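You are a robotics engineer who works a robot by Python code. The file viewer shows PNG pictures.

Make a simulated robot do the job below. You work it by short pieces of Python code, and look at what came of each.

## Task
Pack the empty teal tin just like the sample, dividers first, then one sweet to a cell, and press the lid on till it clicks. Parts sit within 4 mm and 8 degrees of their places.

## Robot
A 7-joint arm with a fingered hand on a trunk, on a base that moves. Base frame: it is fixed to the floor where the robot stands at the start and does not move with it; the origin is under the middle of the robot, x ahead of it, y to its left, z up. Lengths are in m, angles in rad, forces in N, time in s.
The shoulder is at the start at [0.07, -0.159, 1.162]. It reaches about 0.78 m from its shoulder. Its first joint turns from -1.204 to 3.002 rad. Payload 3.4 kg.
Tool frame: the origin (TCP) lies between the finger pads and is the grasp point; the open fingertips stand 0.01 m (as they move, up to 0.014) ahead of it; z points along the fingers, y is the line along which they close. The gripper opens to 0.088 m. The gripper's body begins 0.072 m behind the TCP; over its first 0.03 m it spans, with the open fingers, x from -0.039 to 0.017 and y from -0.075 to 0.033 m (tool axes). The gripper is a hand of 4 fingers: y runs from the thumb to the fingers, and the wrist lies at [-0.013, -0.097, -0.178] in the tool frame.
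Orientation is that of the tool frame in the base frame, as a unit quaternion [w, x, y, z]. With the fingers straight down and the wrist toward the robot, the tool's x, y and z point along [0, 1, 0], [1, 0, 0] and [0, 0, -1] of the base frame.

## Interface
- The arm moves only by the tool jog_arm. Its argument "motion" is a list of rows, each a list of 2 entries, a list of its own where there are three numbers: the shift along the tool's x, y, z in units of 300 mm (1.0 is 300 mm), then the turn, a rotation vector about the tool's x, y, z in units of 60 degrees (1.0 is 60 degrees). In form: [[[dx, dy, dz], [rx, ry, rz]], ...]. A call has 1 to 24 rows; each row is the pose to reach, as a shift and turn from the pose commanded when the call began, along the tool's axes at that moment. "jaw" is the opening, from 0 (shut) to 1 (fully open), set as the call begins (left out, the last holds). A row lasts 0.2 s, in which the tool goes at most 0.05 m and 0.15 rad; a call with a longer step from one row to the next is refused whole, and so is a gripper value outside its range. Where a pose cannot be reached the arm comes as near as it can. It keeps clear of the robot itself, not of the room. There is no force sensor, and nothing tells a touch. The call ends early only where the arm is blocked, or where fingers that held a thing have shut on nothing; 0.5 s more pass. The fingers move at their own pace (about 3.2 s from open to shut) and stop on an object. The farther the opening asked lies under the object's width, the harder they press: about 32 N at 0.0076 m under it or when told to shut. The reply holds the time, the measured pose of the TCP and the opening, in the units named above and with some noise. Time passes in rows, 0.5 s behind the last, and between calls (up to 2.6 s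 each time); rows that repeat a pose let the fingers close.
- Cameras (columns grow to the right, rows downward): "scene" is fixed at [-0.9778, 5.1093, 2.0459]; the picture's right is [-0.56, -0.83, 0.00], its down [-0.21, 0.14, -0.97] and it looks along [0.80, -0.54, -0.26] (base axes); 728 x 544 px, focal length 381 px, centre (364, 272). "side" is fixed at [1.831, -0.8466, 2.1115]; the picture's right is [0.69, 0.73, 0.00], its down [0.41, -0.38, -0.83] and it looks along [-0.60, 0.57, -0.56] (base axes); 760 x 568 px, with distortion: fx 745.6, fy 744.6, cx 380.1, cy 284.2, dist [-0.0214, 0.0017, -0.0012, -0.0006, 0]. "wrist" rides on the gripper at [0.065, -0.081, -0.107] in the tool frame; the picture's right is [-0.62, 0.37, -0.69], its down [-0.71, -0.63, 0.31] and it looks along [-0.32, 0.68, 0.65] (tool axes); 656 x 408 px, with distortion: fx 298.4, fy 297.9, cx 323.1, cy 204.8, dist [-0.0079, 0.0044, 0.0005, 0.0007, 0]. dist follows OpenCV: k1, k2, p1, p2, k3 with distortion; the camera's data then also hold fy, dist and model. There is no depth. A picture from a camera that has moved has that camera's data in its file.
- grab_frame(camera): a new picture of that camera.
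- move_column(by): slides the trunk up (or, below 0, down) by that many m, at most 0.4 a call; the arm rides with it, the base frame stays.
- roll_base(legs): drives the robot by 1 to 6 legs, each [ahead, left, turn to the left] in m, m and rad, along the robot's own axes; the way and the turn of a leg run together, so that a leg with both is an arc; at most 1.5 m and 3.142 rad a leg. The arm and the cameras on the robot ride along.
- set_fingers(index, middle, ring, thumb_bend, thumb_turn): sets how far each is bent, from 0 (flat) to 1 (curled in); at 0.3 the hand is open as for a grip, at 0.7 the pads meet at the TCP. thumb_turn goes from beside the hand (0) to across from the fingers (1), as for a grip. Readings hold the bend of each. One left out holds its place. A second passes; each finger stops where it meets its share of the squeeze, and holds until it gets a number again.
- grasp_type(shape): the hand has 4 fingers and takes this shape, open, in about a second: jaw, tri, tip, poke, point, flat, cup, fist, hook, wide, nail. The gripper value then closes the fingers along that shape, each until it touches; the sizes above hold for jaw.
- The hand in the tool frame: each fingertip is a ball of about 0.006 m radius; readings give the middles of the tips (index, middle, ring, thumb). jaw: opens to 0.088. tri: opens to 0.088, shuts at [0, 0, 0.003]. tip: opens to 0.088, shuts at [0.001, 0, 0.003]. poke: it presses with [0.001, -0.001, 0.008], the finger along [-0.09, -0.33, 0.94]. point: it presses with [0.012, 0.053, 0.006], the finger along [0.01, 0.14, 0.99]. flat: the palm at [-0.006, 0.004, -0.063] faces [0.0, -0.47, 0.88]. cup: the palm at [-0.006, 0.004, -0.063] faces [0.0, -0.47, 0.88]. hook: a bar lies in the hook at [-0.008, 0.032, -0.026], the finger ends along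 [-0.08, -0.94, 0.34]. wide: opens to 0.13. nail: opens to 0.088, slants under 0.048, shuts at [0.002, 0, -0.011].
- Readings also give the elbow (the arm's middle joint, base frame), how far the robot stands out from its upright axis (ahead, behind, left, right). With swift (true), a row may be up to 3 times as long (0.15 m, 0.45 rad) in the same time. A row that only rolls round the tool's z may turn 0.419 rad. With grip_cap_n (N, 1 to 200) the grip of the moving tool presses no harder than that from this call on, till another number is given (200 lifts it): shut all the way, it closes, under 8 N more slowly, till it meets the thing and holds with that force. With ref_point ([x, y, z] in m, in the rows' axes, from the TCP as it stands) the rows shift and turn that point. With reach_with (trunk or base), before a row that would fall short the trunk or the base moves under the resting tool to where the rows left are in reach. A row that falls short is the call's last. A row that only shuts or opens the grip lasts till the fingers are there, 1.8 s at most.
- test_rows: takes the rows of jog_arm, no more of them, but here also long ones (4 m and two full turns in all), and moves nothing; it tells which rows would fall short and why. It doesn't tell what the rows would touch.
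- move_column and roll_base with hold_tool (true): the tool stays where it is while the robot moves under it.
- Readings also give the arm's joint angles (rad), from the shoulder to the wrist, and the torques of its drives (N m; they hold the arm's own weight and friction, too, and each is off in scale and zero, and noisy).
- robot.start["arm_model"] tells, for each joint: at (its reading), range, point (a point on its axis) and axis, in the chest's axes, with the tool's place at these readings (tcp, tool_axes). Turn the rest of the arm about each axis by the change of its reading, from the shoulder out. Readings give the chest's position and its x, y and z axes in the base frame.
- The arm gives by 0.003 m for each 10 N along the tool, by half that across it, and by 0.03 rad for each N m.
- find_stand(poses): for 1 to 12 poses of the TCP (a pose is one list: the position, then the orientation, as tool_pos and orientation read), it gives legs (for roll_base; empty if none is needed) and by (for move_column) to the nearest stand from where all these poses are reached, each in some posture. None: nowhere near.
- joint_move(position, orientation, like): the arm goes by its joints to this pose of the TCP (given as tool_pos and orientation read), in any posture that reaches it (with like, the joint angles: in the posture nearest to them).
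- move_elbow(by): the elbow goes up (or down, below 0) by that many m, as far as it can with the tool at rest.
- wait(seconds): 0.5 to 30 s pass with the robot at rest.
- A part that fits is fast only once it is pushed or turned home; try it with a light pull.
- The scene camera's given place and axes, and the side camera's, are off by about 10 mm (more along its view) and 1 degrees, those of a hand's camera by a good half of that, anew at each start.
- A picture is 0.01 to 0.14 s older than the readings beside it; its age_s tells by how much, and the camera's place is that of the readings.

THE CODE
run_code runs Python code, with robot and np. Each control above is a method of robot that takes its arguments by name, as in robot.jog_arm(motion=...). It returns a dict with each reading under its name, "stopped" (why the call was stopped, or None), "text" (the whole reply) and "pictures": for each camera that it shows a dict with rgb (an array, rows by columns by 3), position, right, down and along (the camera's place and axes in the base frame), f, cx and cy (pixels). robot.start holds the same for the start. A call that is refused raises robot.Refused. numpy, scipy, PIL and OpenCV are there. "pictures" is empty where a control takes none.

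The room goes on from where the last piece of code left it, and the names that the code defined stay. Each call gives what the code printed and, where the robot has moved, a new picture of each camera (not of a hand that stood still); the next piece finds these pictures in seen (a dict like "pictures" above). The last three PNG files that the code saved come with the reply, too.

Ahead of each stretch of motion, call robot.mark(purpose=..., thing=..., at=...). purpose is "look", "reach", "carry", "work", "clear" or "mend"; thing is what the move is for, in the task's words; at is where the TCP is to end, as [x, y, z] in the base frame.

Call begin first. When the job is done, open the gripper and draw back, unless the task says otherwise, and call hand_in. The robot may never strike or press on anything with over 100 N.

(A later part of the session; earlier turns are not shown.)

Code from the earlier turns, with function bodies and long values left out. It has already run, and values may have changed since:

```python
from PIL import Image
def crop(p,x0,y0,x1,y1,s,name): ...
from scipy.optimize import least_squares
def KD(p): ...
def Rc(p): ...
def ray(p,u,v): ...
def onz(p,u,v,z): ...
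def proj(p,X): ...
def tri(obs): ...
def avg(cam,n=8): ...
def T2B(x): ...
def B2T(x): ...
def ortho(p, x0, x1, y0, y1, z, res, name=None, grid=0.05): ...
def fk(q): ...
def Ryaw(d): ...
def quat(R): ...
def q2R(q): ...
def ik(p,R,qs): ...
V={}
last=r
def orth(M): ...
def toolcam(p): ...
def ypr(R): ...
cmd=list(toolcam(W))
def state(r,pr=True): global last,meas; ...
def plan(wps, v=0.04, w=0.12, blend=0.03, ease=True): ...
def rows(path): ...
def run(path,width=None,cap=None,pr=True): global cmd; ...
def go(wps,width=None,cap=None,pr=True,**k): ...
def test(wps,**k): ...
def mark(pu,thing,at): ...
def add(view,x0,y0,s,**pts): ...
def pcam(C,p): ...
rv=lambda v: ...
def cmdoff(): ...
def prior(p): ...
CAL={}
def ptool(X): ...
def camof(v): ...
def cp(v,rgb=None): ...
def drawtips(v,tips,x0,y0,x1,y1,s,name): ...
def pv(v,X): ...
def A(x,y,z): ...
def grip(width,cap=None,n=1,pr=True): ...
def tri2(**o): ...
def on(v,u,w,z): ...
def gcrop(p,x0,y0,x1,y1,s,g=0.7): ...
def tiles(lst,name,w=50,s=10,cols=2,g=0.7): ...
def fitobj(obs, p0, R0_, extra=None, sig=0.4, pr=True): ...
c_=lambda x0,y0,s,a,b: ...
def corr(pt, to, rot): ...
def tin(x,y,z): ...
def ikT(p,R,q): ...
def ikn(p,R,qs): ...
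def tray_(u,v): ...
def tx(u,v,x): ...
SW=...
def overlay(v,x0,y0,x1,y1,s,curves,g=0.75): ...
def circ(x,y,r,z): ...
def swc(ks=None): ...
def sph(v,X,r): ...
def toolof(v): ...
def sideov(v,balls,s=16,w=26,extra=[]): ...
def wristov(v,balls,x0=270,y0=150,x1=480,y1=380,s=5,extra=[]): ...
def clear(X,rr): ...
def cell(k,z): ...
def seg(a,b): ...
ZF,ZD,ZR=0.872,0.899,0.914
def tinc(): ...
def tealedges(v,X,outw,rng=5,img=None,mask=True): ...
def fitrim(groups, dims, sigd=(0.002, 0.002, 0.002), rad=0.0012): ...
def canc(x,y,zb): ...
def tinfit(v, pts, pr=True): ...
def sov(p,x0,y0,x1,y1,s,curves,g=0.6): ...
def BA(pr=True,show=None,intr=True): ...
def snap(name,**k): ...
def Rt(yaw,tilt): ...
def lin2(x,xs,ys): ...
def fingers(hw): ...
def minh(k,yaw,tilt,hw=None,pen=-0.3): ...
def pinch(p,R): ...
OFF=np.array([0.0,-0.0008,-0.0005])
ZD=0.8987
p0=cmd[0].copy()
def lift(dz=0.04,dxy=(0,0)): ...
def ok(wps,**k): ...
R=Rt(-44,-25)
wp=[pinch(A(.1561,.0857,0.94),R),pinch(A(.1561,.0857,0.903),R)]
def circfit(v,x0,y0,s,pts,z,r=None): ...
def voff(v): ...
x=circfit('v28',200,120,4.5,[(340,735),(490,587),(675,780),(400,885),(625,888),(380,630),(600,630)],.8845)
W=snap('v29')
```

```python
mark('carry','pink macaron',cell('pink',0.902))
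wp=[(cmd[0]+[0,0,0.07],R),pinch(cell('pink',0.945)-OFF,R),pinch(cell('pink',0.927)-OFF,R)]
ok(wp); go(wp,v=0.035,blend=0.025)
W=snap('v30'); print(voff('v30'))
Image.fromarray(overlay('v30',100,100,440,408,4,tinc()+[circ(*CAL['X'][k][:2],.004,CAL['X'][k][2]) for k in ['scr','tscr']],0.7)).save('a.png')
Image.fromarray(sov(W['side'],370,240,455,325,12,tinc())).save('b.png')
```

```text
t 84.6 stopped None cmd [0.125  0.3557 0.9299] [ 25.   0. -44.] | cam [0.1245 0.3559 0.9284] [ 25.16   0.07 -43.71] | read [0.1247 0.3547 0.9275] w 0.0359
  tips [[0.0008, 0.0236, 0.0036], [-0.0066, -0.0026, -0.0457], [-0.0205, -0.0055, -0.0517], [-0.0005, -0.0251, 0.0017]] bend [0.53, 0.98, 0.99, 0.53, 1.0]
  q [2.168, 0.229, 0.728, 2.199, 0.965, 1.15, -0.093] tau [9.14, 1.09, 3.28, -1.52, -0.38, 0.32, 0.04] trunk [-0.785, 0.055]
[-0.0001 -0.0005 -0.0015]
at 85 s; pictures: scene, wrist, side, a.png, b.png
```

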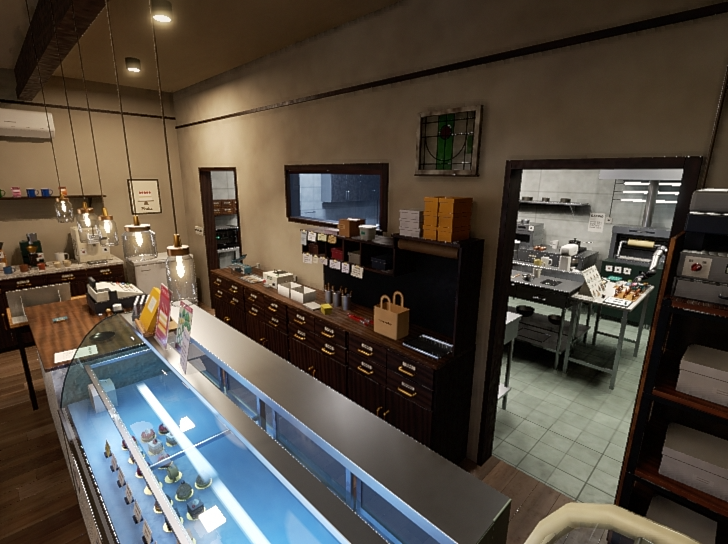

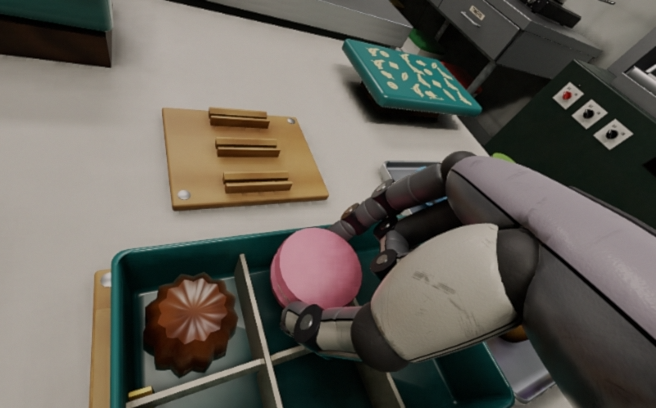

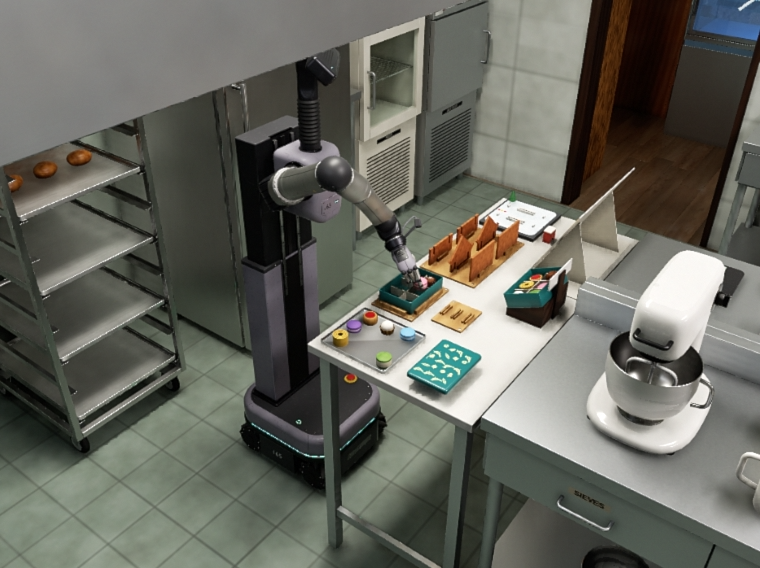

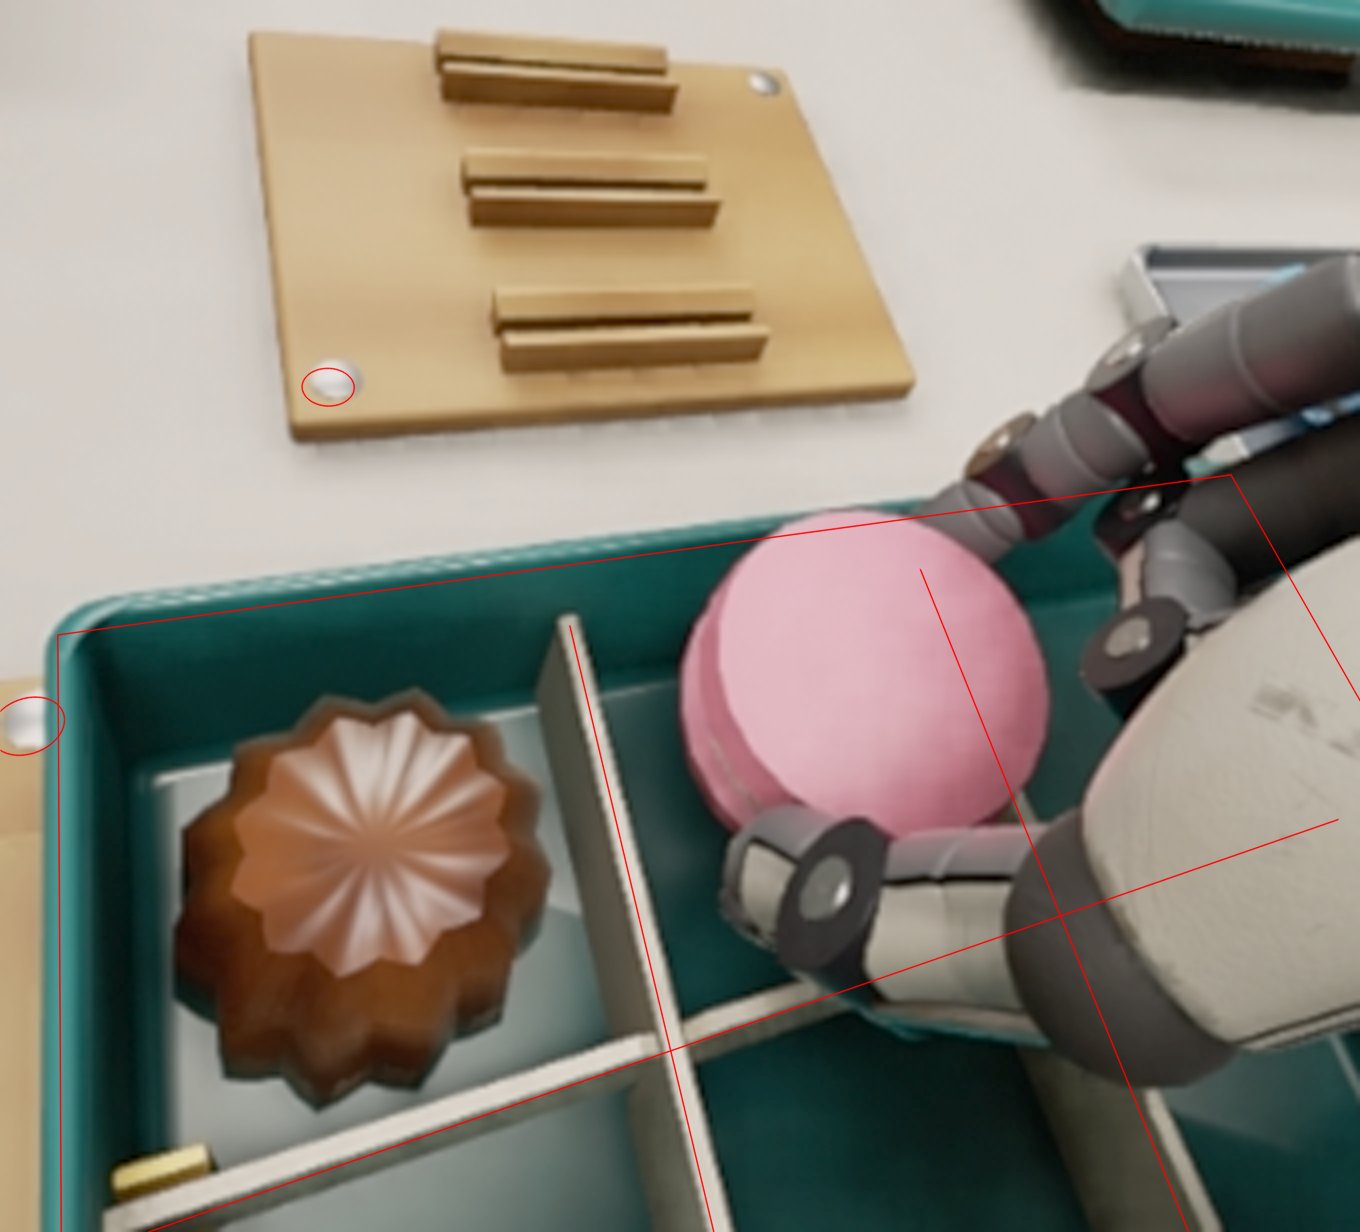

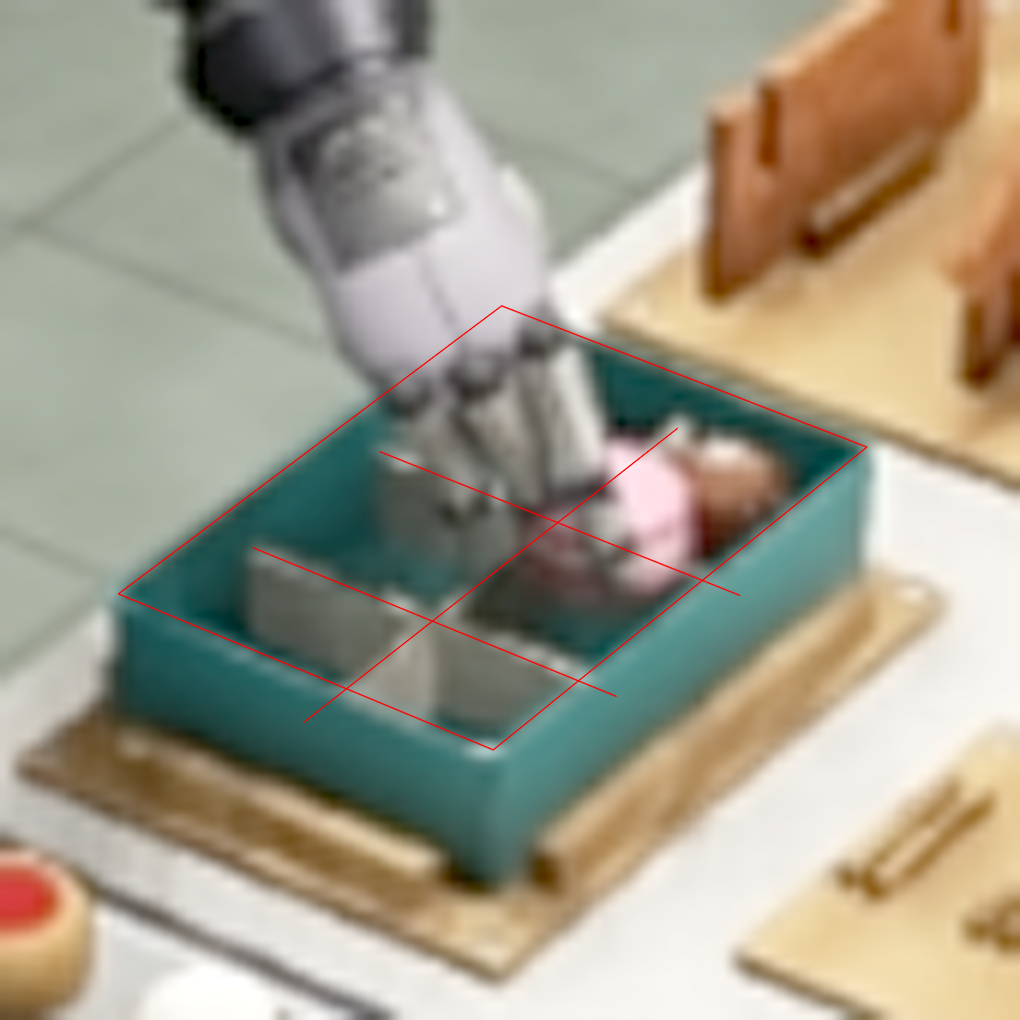

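```python
X1=on('v30',*c_(100,100,4,668,1040),ZD); d=X1-tin(0,.0273,ZD); print('tin in this view',d)
print('canele',on('v30',*c_(100,100,4,372,842),.909)-d-cell('canele',.909))
def pinchpt(v): t,R_=toolof(v); return t+R_@[0,0,.0027]
pp=pinchpt('v30'); print(pp)
x=circfit('v30',100,100,4,[(720,650),(852,510),(1048,700),(790,795),(1000,815),(755,550),(975,560)],pp[2]+.0035)
tgt=cell('pink',0)+d
sh=np.r_[tgt[:2]-x[:2],0]; print(sh); assert np.linalg.norm(sh)<0.004
print([minh('pink',-44,-25,hw) for hw in (24.5,26,27.5)])
go([(cmd[0]+sh+[0,0,-0.008],R),(cmd[0]+sh+[0,0,ZF+.0285-pp[2]],R)],v=0.008,blend=0.002)
W=snap('v31')
Image.fromarray(overlay('v31',100,100,440,408,4,tinc(),0.7)).save('a.png')
```

```text
tin in this view [0.0012 0.     0.    ]
canele [-0.001   0.0003  0.    ]
[0.1257 0.356  0.926 ]
circle [0.1264 0.3563 0.0204] [-0.3  0.4 -0.1  0.   0.3  0.1 -0.3]
[ 0.0005 -0.0006  0.    ]
[25.5, 27.0, 28.5]
t 85.9 stopped None cmd [0.1255 0.3551 0.9044] [ 25.   0. -44.] | cam [0.1269 0.3559 0.9025] [ 25.08   0.15 -43.7 ] | read [0.1258 0.354  0.9031] w 0.0359
  tips [[0.0008, 0.0236, 0.0036], [-0.0066, -0.0026, -0.0457], [-0.0205, -0.0055, -0.0517], [-0.0005, -0.0251, 0.0017]] bend [0.53, 0.98, 0.99, 0.53, 1.0]
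  q [2.1, 0.202, 0.693, 2.166, 0.899, 1.15, -0.045] tau [9.38, 0.13, 3.32, -1.78, -0.34, 0.38, 0.06] trunk [-0.785, 0.055]
at 86 s; pictures: scene, wrist, side, a.png
```

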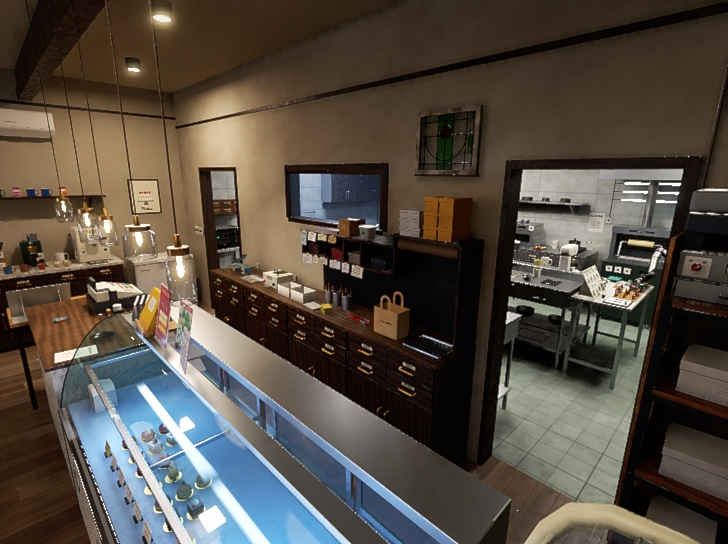

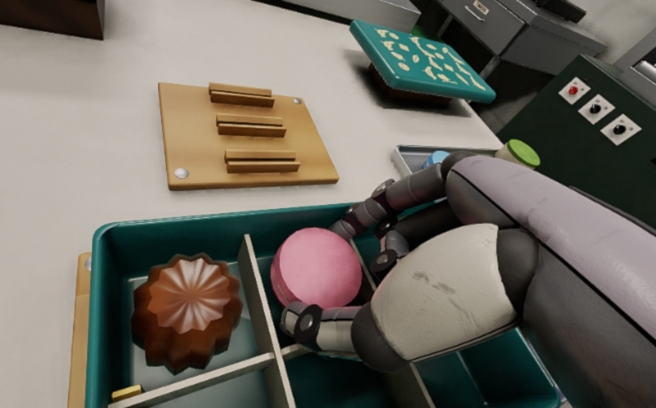

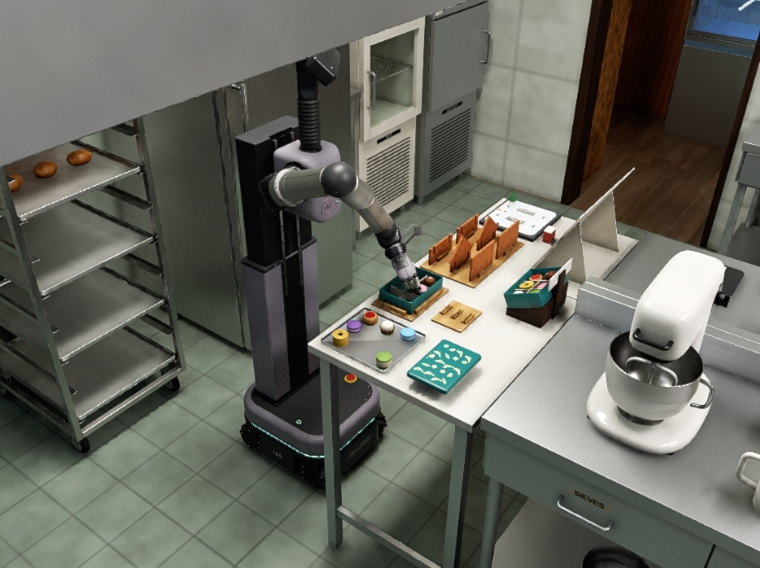

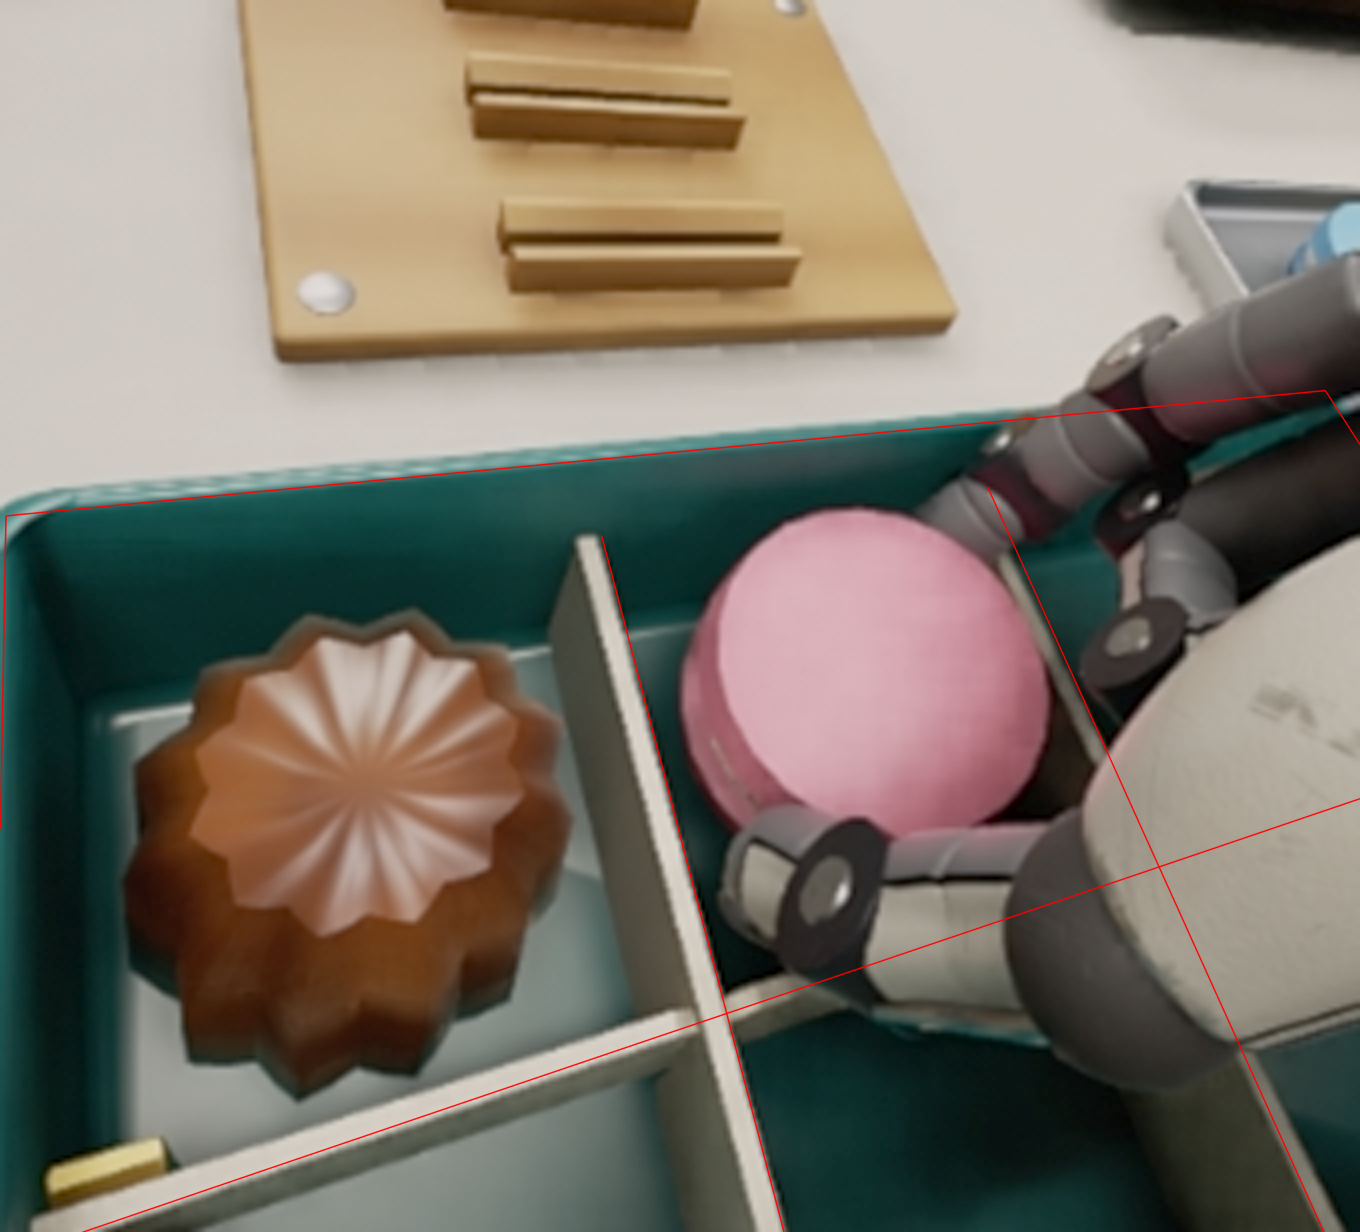

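```python
mark('clear','pink macaron',cell('pink',0.945))
grip(0.042)
W=snap('v32')
Image.fromarray(overlay('v32',200,170,420,408,5,tinc()+[circ(*cell('pink',0)[:2],.0204,ZF+.0197)],0.7)).save('a.png')
```

```text
t 86.8 stopped None cmd [0.1255 0.3551 0.9044] [ 25.   0. -44.] | cam [0.1268 0.3563 0.9027] [ 25.11   0.14 -43.71] | read [0.1257 0.3543 0.9033] w 0.0401
  tips [[-0.0006, 0.0265, 0.0036], [-0.0066, -0.0026, -0.0457], [-0.0205, -0.0055, -0.0517], [0.0007, -0.0282, 0.0012]] bend [0.52, 0.98, 0.99, 0.52, 1.0]
  q [2.1, 0.201, 0.695, 2.166, 0.899, 1.15, -0.045] tau [10.19, 1.01, 3.28, -1.57, -0.34, 0.5, 0.04] trunk [-0.785, 0.055]
at 87 s; pictures: scene, wrist, side, a.png
```

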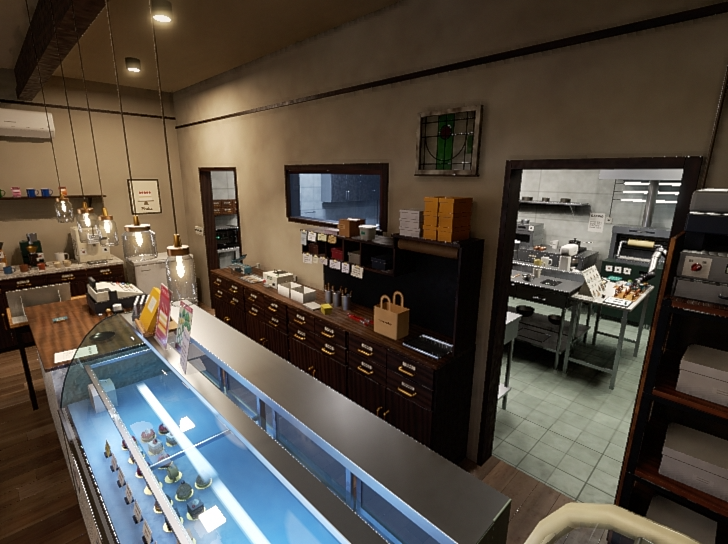

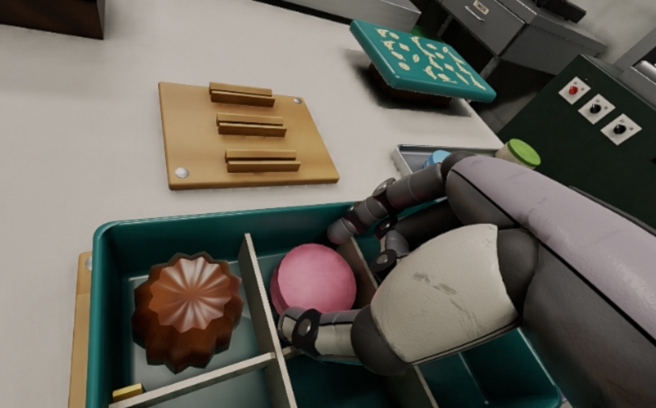

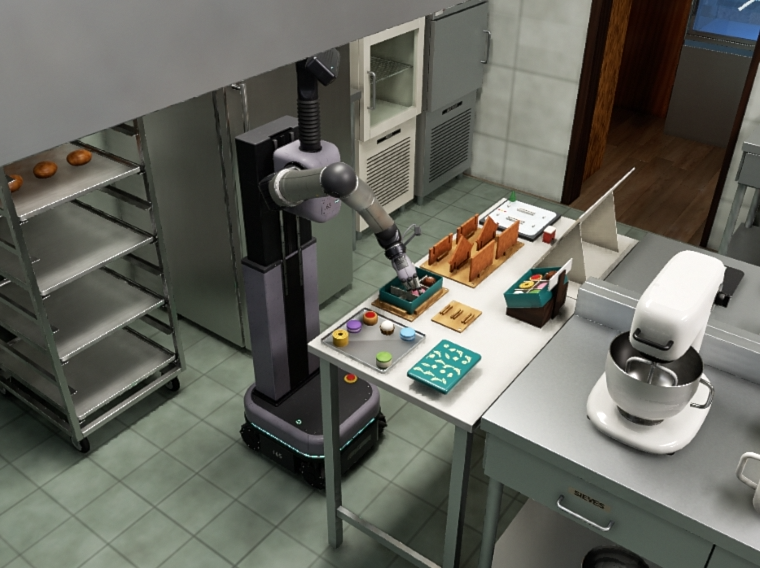

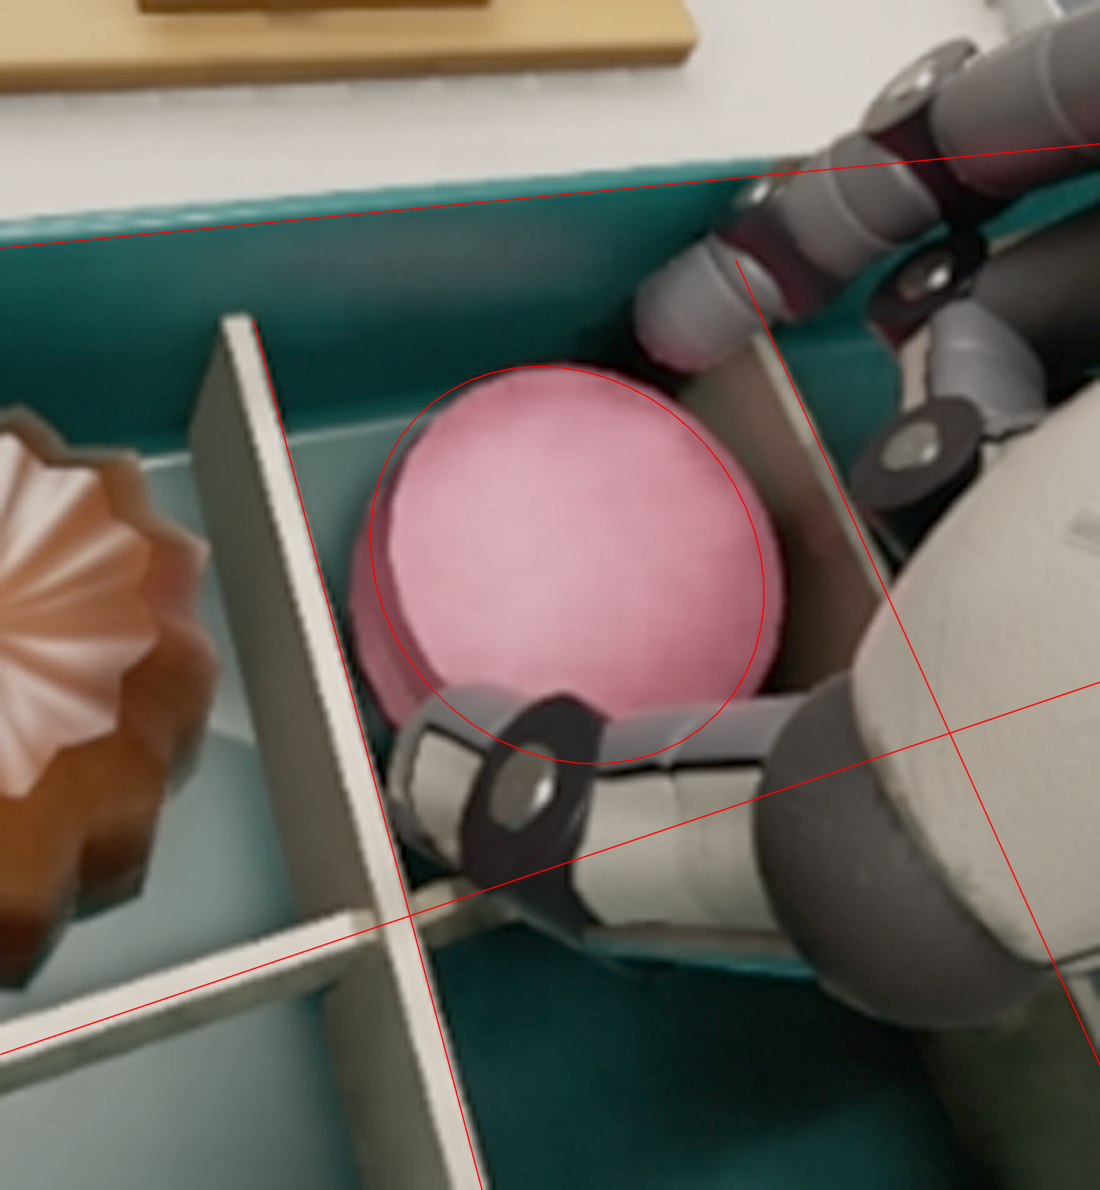

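```python
x=circfit('v32',200,170,5,[(389,530),(560,363),(784,590),(440,680),(762,680),(425,425),(690,405)],ZF+.0197)
X1=on('v32',*c_(200,170,5,397,908),ZD); d=X1-tin(0,.0273,ZD); print('crossing offset',d,'macaron rel. model',x[:2]-cell('pink',0)[:2])
# rectified top views of the tin at floor and divider height
ims=[ortho(cp('v32'),0.085,0.165,0.26,0.45,z,0.00015,grid=0.01) for z in (ZF,ZD)]
Image.fromarray((255*(np.vstack(ims)/255.)**0.7).astype(np.uint8)).save('a.png')
ims=[ortho(cp('v30'),0.085,0.165,0.26,0.45,z,0.00015,grid=0.01) for z in (ZD,0.913)]
Image.fromarray((255*(np.vstack(ims)/255.)**0.7).astype(np.uint8)).save('b.png')
print(camof('v30')[0],camof('v32')[0])
```

```text
circle [0.1257 0.3536 0.0208] [-0.1 -0.2 -0.1  0.3 -0.1 -0.1  0.4]
crossing offset [0.0008 0.0008 0.    ] macaron rel. model [-0.0001 -0.0021]
[0.0817 0.4205 1.0474] [0.0829 0.4202 1.0222]
at 87 s; pictures: a.png, b.png
```

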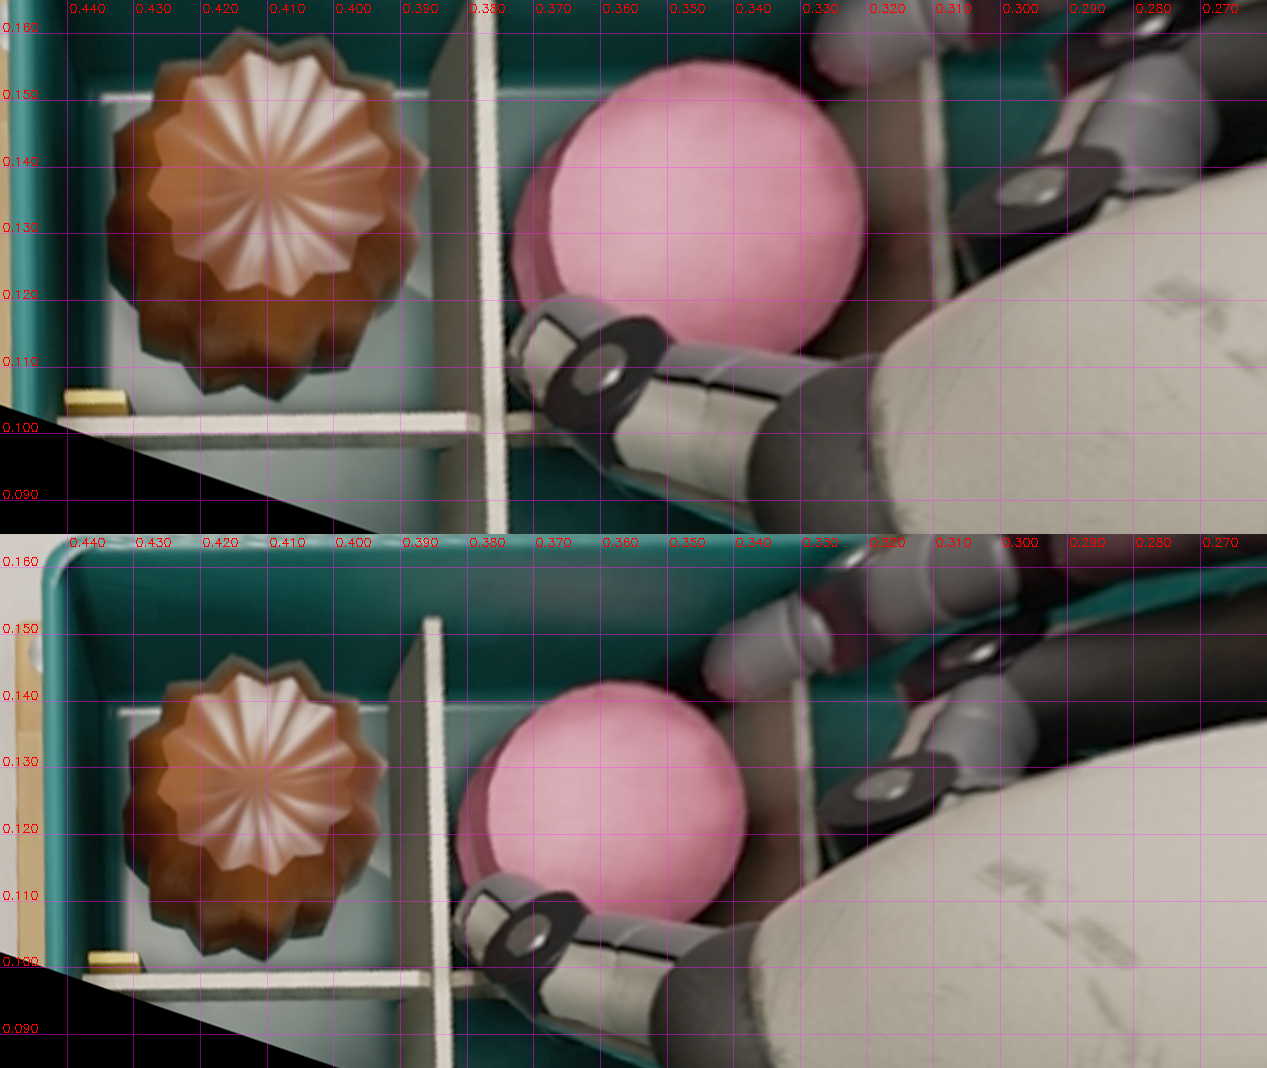

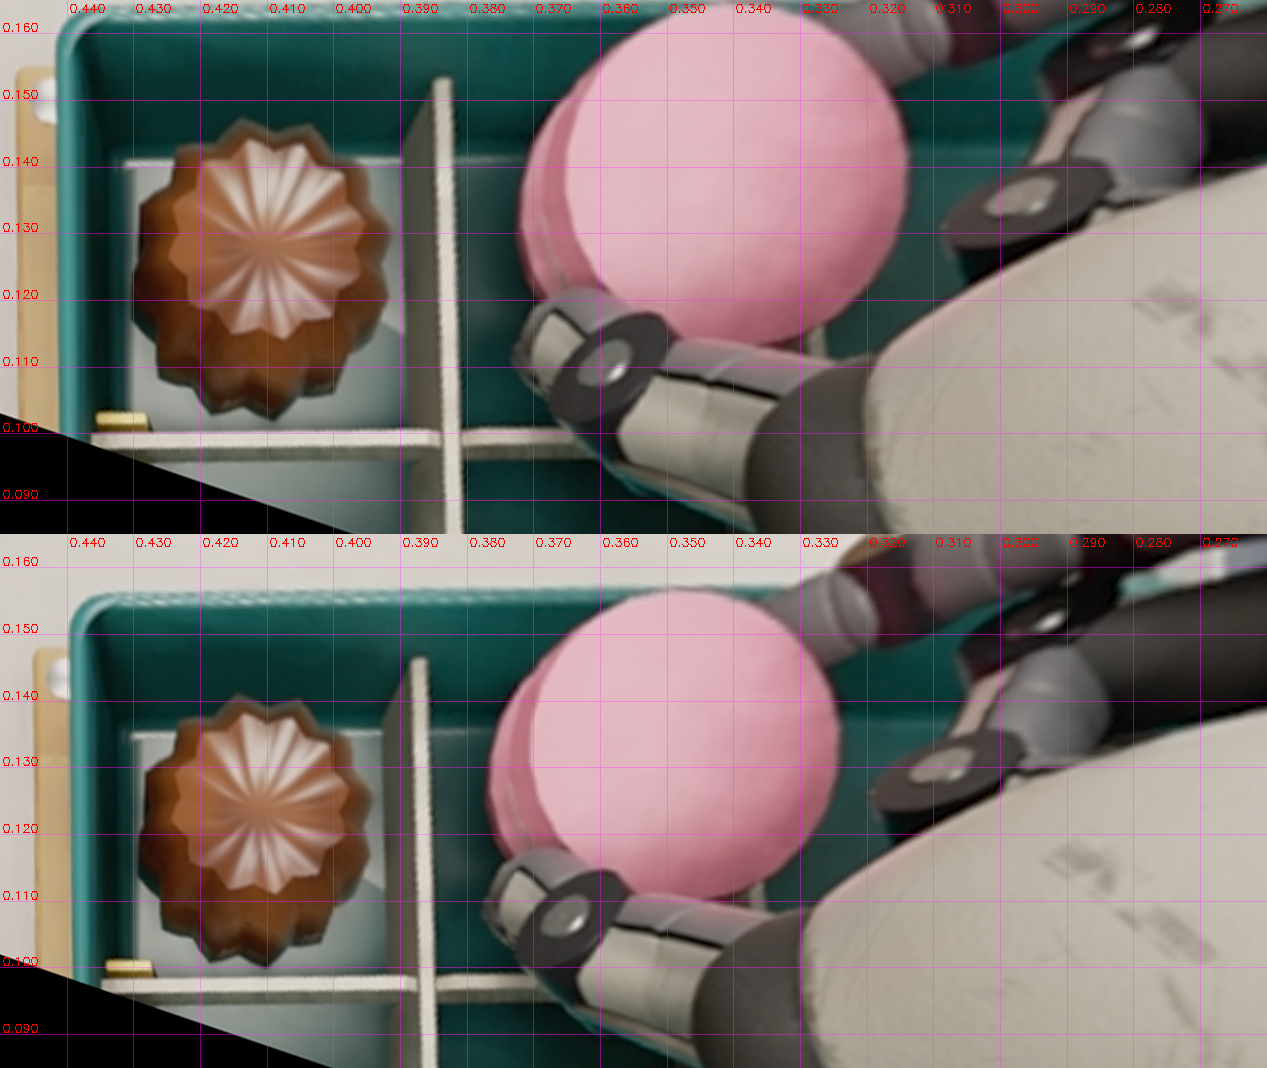

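```python
TC=np.array([0.0985,0.3548,0])
lift(0.04,(0,-0.008))
W=snap('v33')
Image.fromarray(overlay('v33',120,200,420,408,4,tinc()+[circ(*cell('pink',0)[:2],.0204,ZF+.0197)],0.7)).save('b.png')
R=Rt(-134,20)
mark('reach','jam tart',[0.079,0.183,0.886])
wp=[pinch(A(.0788,.1826,0.94),R),pinch(A(.0788,.1826,0.905),R)]
ok(wp+[pinch(A(.0788,.1826,0.881),R)],w=0.14)
go(wp,width=0.052,v=0.04,w=0.14,blend=0.016)
W=snap('v34'); print(voff('v34'))
Image.fromarray(overlay('v34',200,120,450,400,4.5,swc(['jam','ring']),0.8)).save('a.png')
```

```text
t 91.6 stopped None cmd [0.0795 0.1828 0.908 ] [ -20.    0. -134.] | cam [0.0793 0.1808 0.9085] [ -20.16    0.12 -133.79] | read [0.0795 0.1807 0.9079] w 0.0516
  tips [[-0.0007, 0.0322, 0.0029], [-0.0068, -0.0037, -0.0397], [-0.0213, -0.0062, -0.0464], [0.0002, -0.0319, 0.0029]] bend [0.46, 0.93, 0.95, 0.48, 1.0]
  q [1.981, 0.522, 0.654, 1.527, 2.253, 1.635, -0.298] tau [10.82, -1.56, 3.73, -2.41, 0.01, 0.37, 0.01] trunk [-0.785, 0.055]
[ 0.0001 -0.0013 -0.0004]
at 92 s; pictures: scene, wrist, side, b.png, a.png
```

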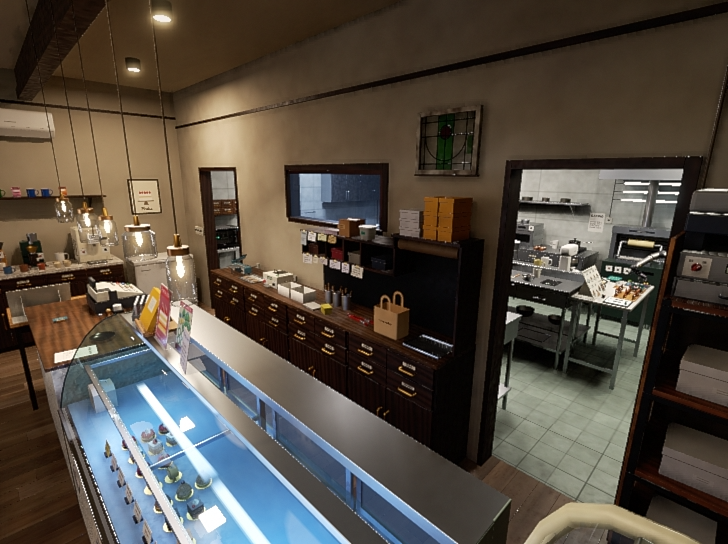

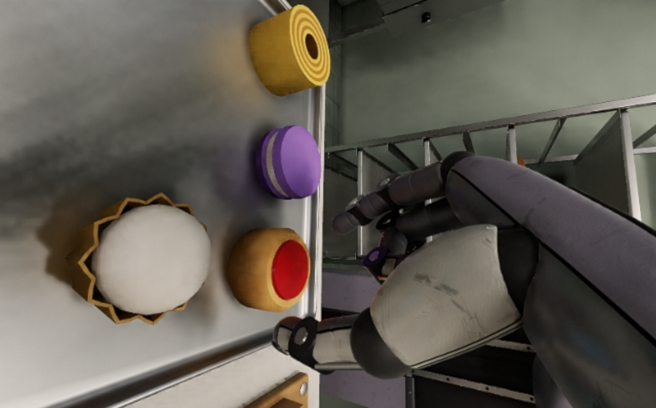

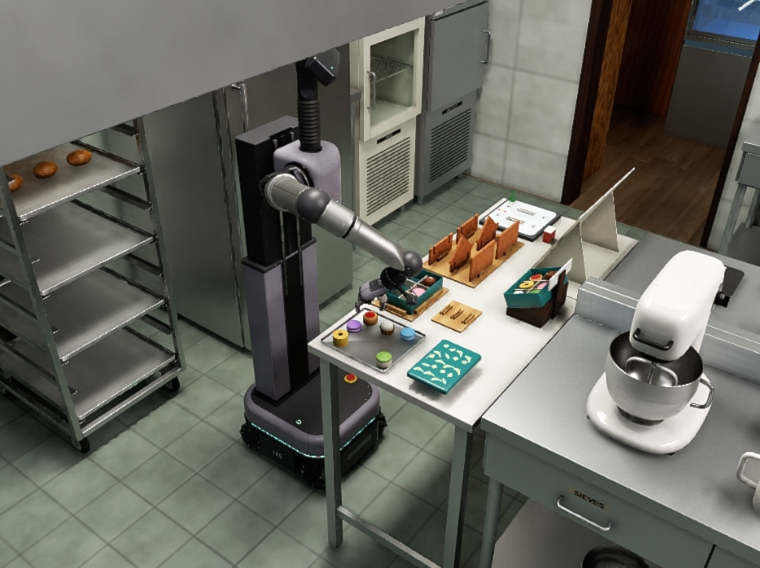

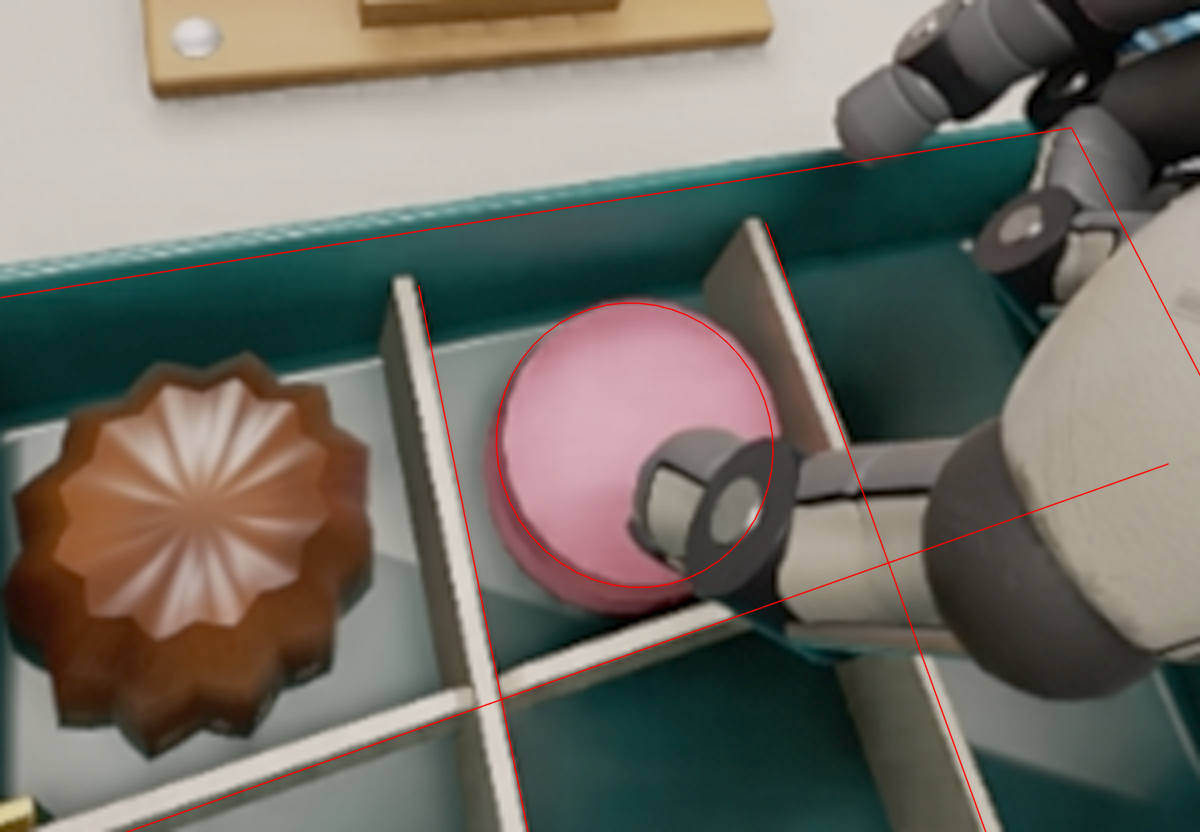

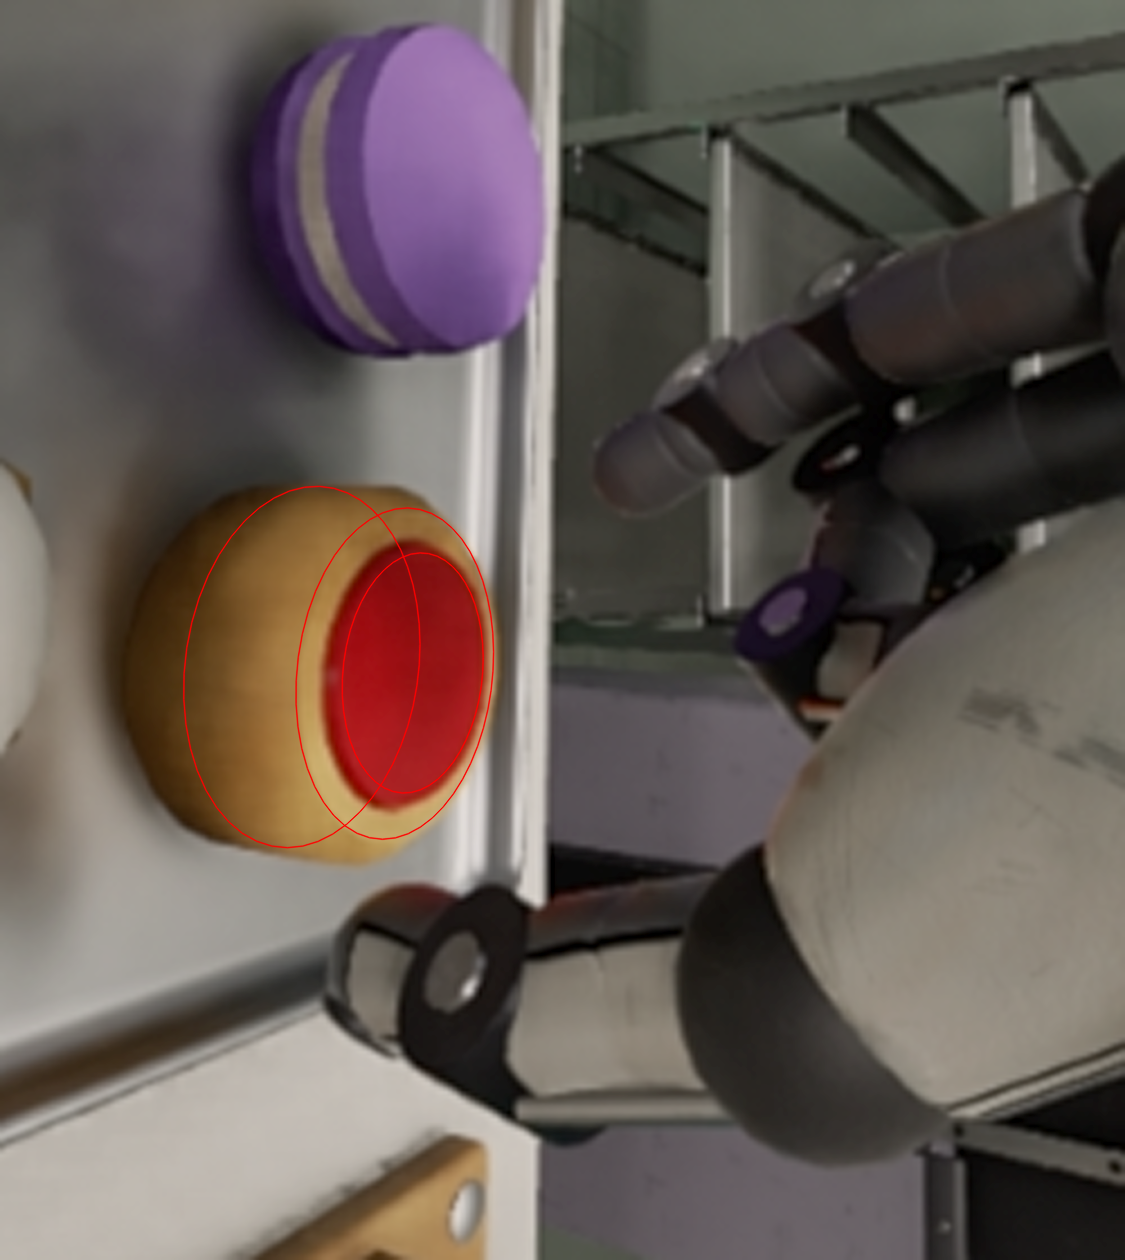

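```python
go([pinch(np.array([.0792,.1827,0.8828])-voff('v34'),R)],v=0.011)
grip(0,cap=4)
W=snap('v35')
assert 0.032<last['gripper_width']<0.044
mark('carry','jam tart',cell('jam',0.902))
wp=[(cmd[0]+[0,0,0.07],R),pinch(cell('jam',0.948)-OFF,R),pinch(cell('jam',0.929)-OFF,R)]
ok(wp+[pinch(cell('jam',0.897)-OFF,R)]); go(wp,v=0.035,blend=0.022)
W=snap('v36'); print(voff('v36'))
def jamc(x,y,zb): return [circ(x,y,.021,zb+.018),circ(x,y,.0145,zb+.023)]
pp=pinchpt('v36')
Image.fromarray(overlay('v36',120,60,440,408,4,tinc()+jamc(*pp[:2],pp[2]-.0178),0.7)).save('a.png')
Image.fromarray(overlay('v35',240,180,420,360,5,jamc(.0792,.1827,.865),0.8)).save('c.png')
Image.fromarray(sov(W['side'],370,240,455,325,12,tinc()+jamc(*pp[:2],pp[2]-.0178))).save('b.png')
```

```text
t 93.0 stopped None cmd [0.0798 0.1834 0.8857] [ -20.    0. -134.] | cam [0.0781 0.1834 0.8846] [ -20.08    0.11 -133.73] | read [0.0788 0.1833 0.8848] w 0.0516
  tips [[-0.0007, 0.0322, 0.0029], [-0.0068, -0.0037, -0.0397], [-0.0213, -0.0062, -0.0464], [0.0002, -0.0319, 0.0029]] bend [0.46, 0.93, 0.95, 0.48, 1.0]
  q [1.929, 0.504, 0.651, 1.51, 2.238, 1.592, -0.295] tau [11.35, -1.12, 3.67, -1.64, 0.12, 0.43, 0.05] trunk [-0.785, 0.055]
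t 95.0 stopped None cmd [0.0798 0.1834 0.8857] [ -20.    0. -134.] | cam [0.0782 0.1832 0.8848] [ -20.1     0.11 -133.73] | read [0.0789 0.1832 0.8849] w 0.0368
  tips [[0.0007, 0.0241, 0.0028], [-0.0068, -0.0019, -0.0466], [-0.021, -0.0044, -0.0521], [-0.0001, -0.0249, 0.0019]] bend [0.54, 0.98, 0.99, 0.53, 1.0]
  q [1.929, 0.506, 0.651, 1.51, 2.238, 1.592, -0.295] tau [11.4, -1.59, 4.02, -2.15, 0.22, 0.43, 0.08] trunk [-0.785, 0.055]
t 98.1 stopped None cmd [0.0707 0.4095 0.932 ] [ -20.    0. -134.] | cam [0.0716 0.4094 0.9315] [ -20.07    0.04 -133.75] | read [0.0717 0.4088 0.931 ] w 0.0368
  tips [[0.0007, 0.0241, 0.0028], [-0.0068, -0.0019, -0.0466], [-0.021, -0.0044, -0.0521], [-0.0001, -0.0249, 0.0019]] bend [0.54, 0.98, 0.99, 0.53, 1.0]
  q [1.855, -0.014, 0.909, 1.216, 2.525, 1.703, 0.005] tau [12.67, 1.52, 3.93, -2.07, 0.23, 0.41, 0.03] trunk [-0.785, 0.055]
[ 0.0006 -0.0005 -0.0008]
at 98 s; pictures: scene, wrist, side, a.png, c.png, b.png
```

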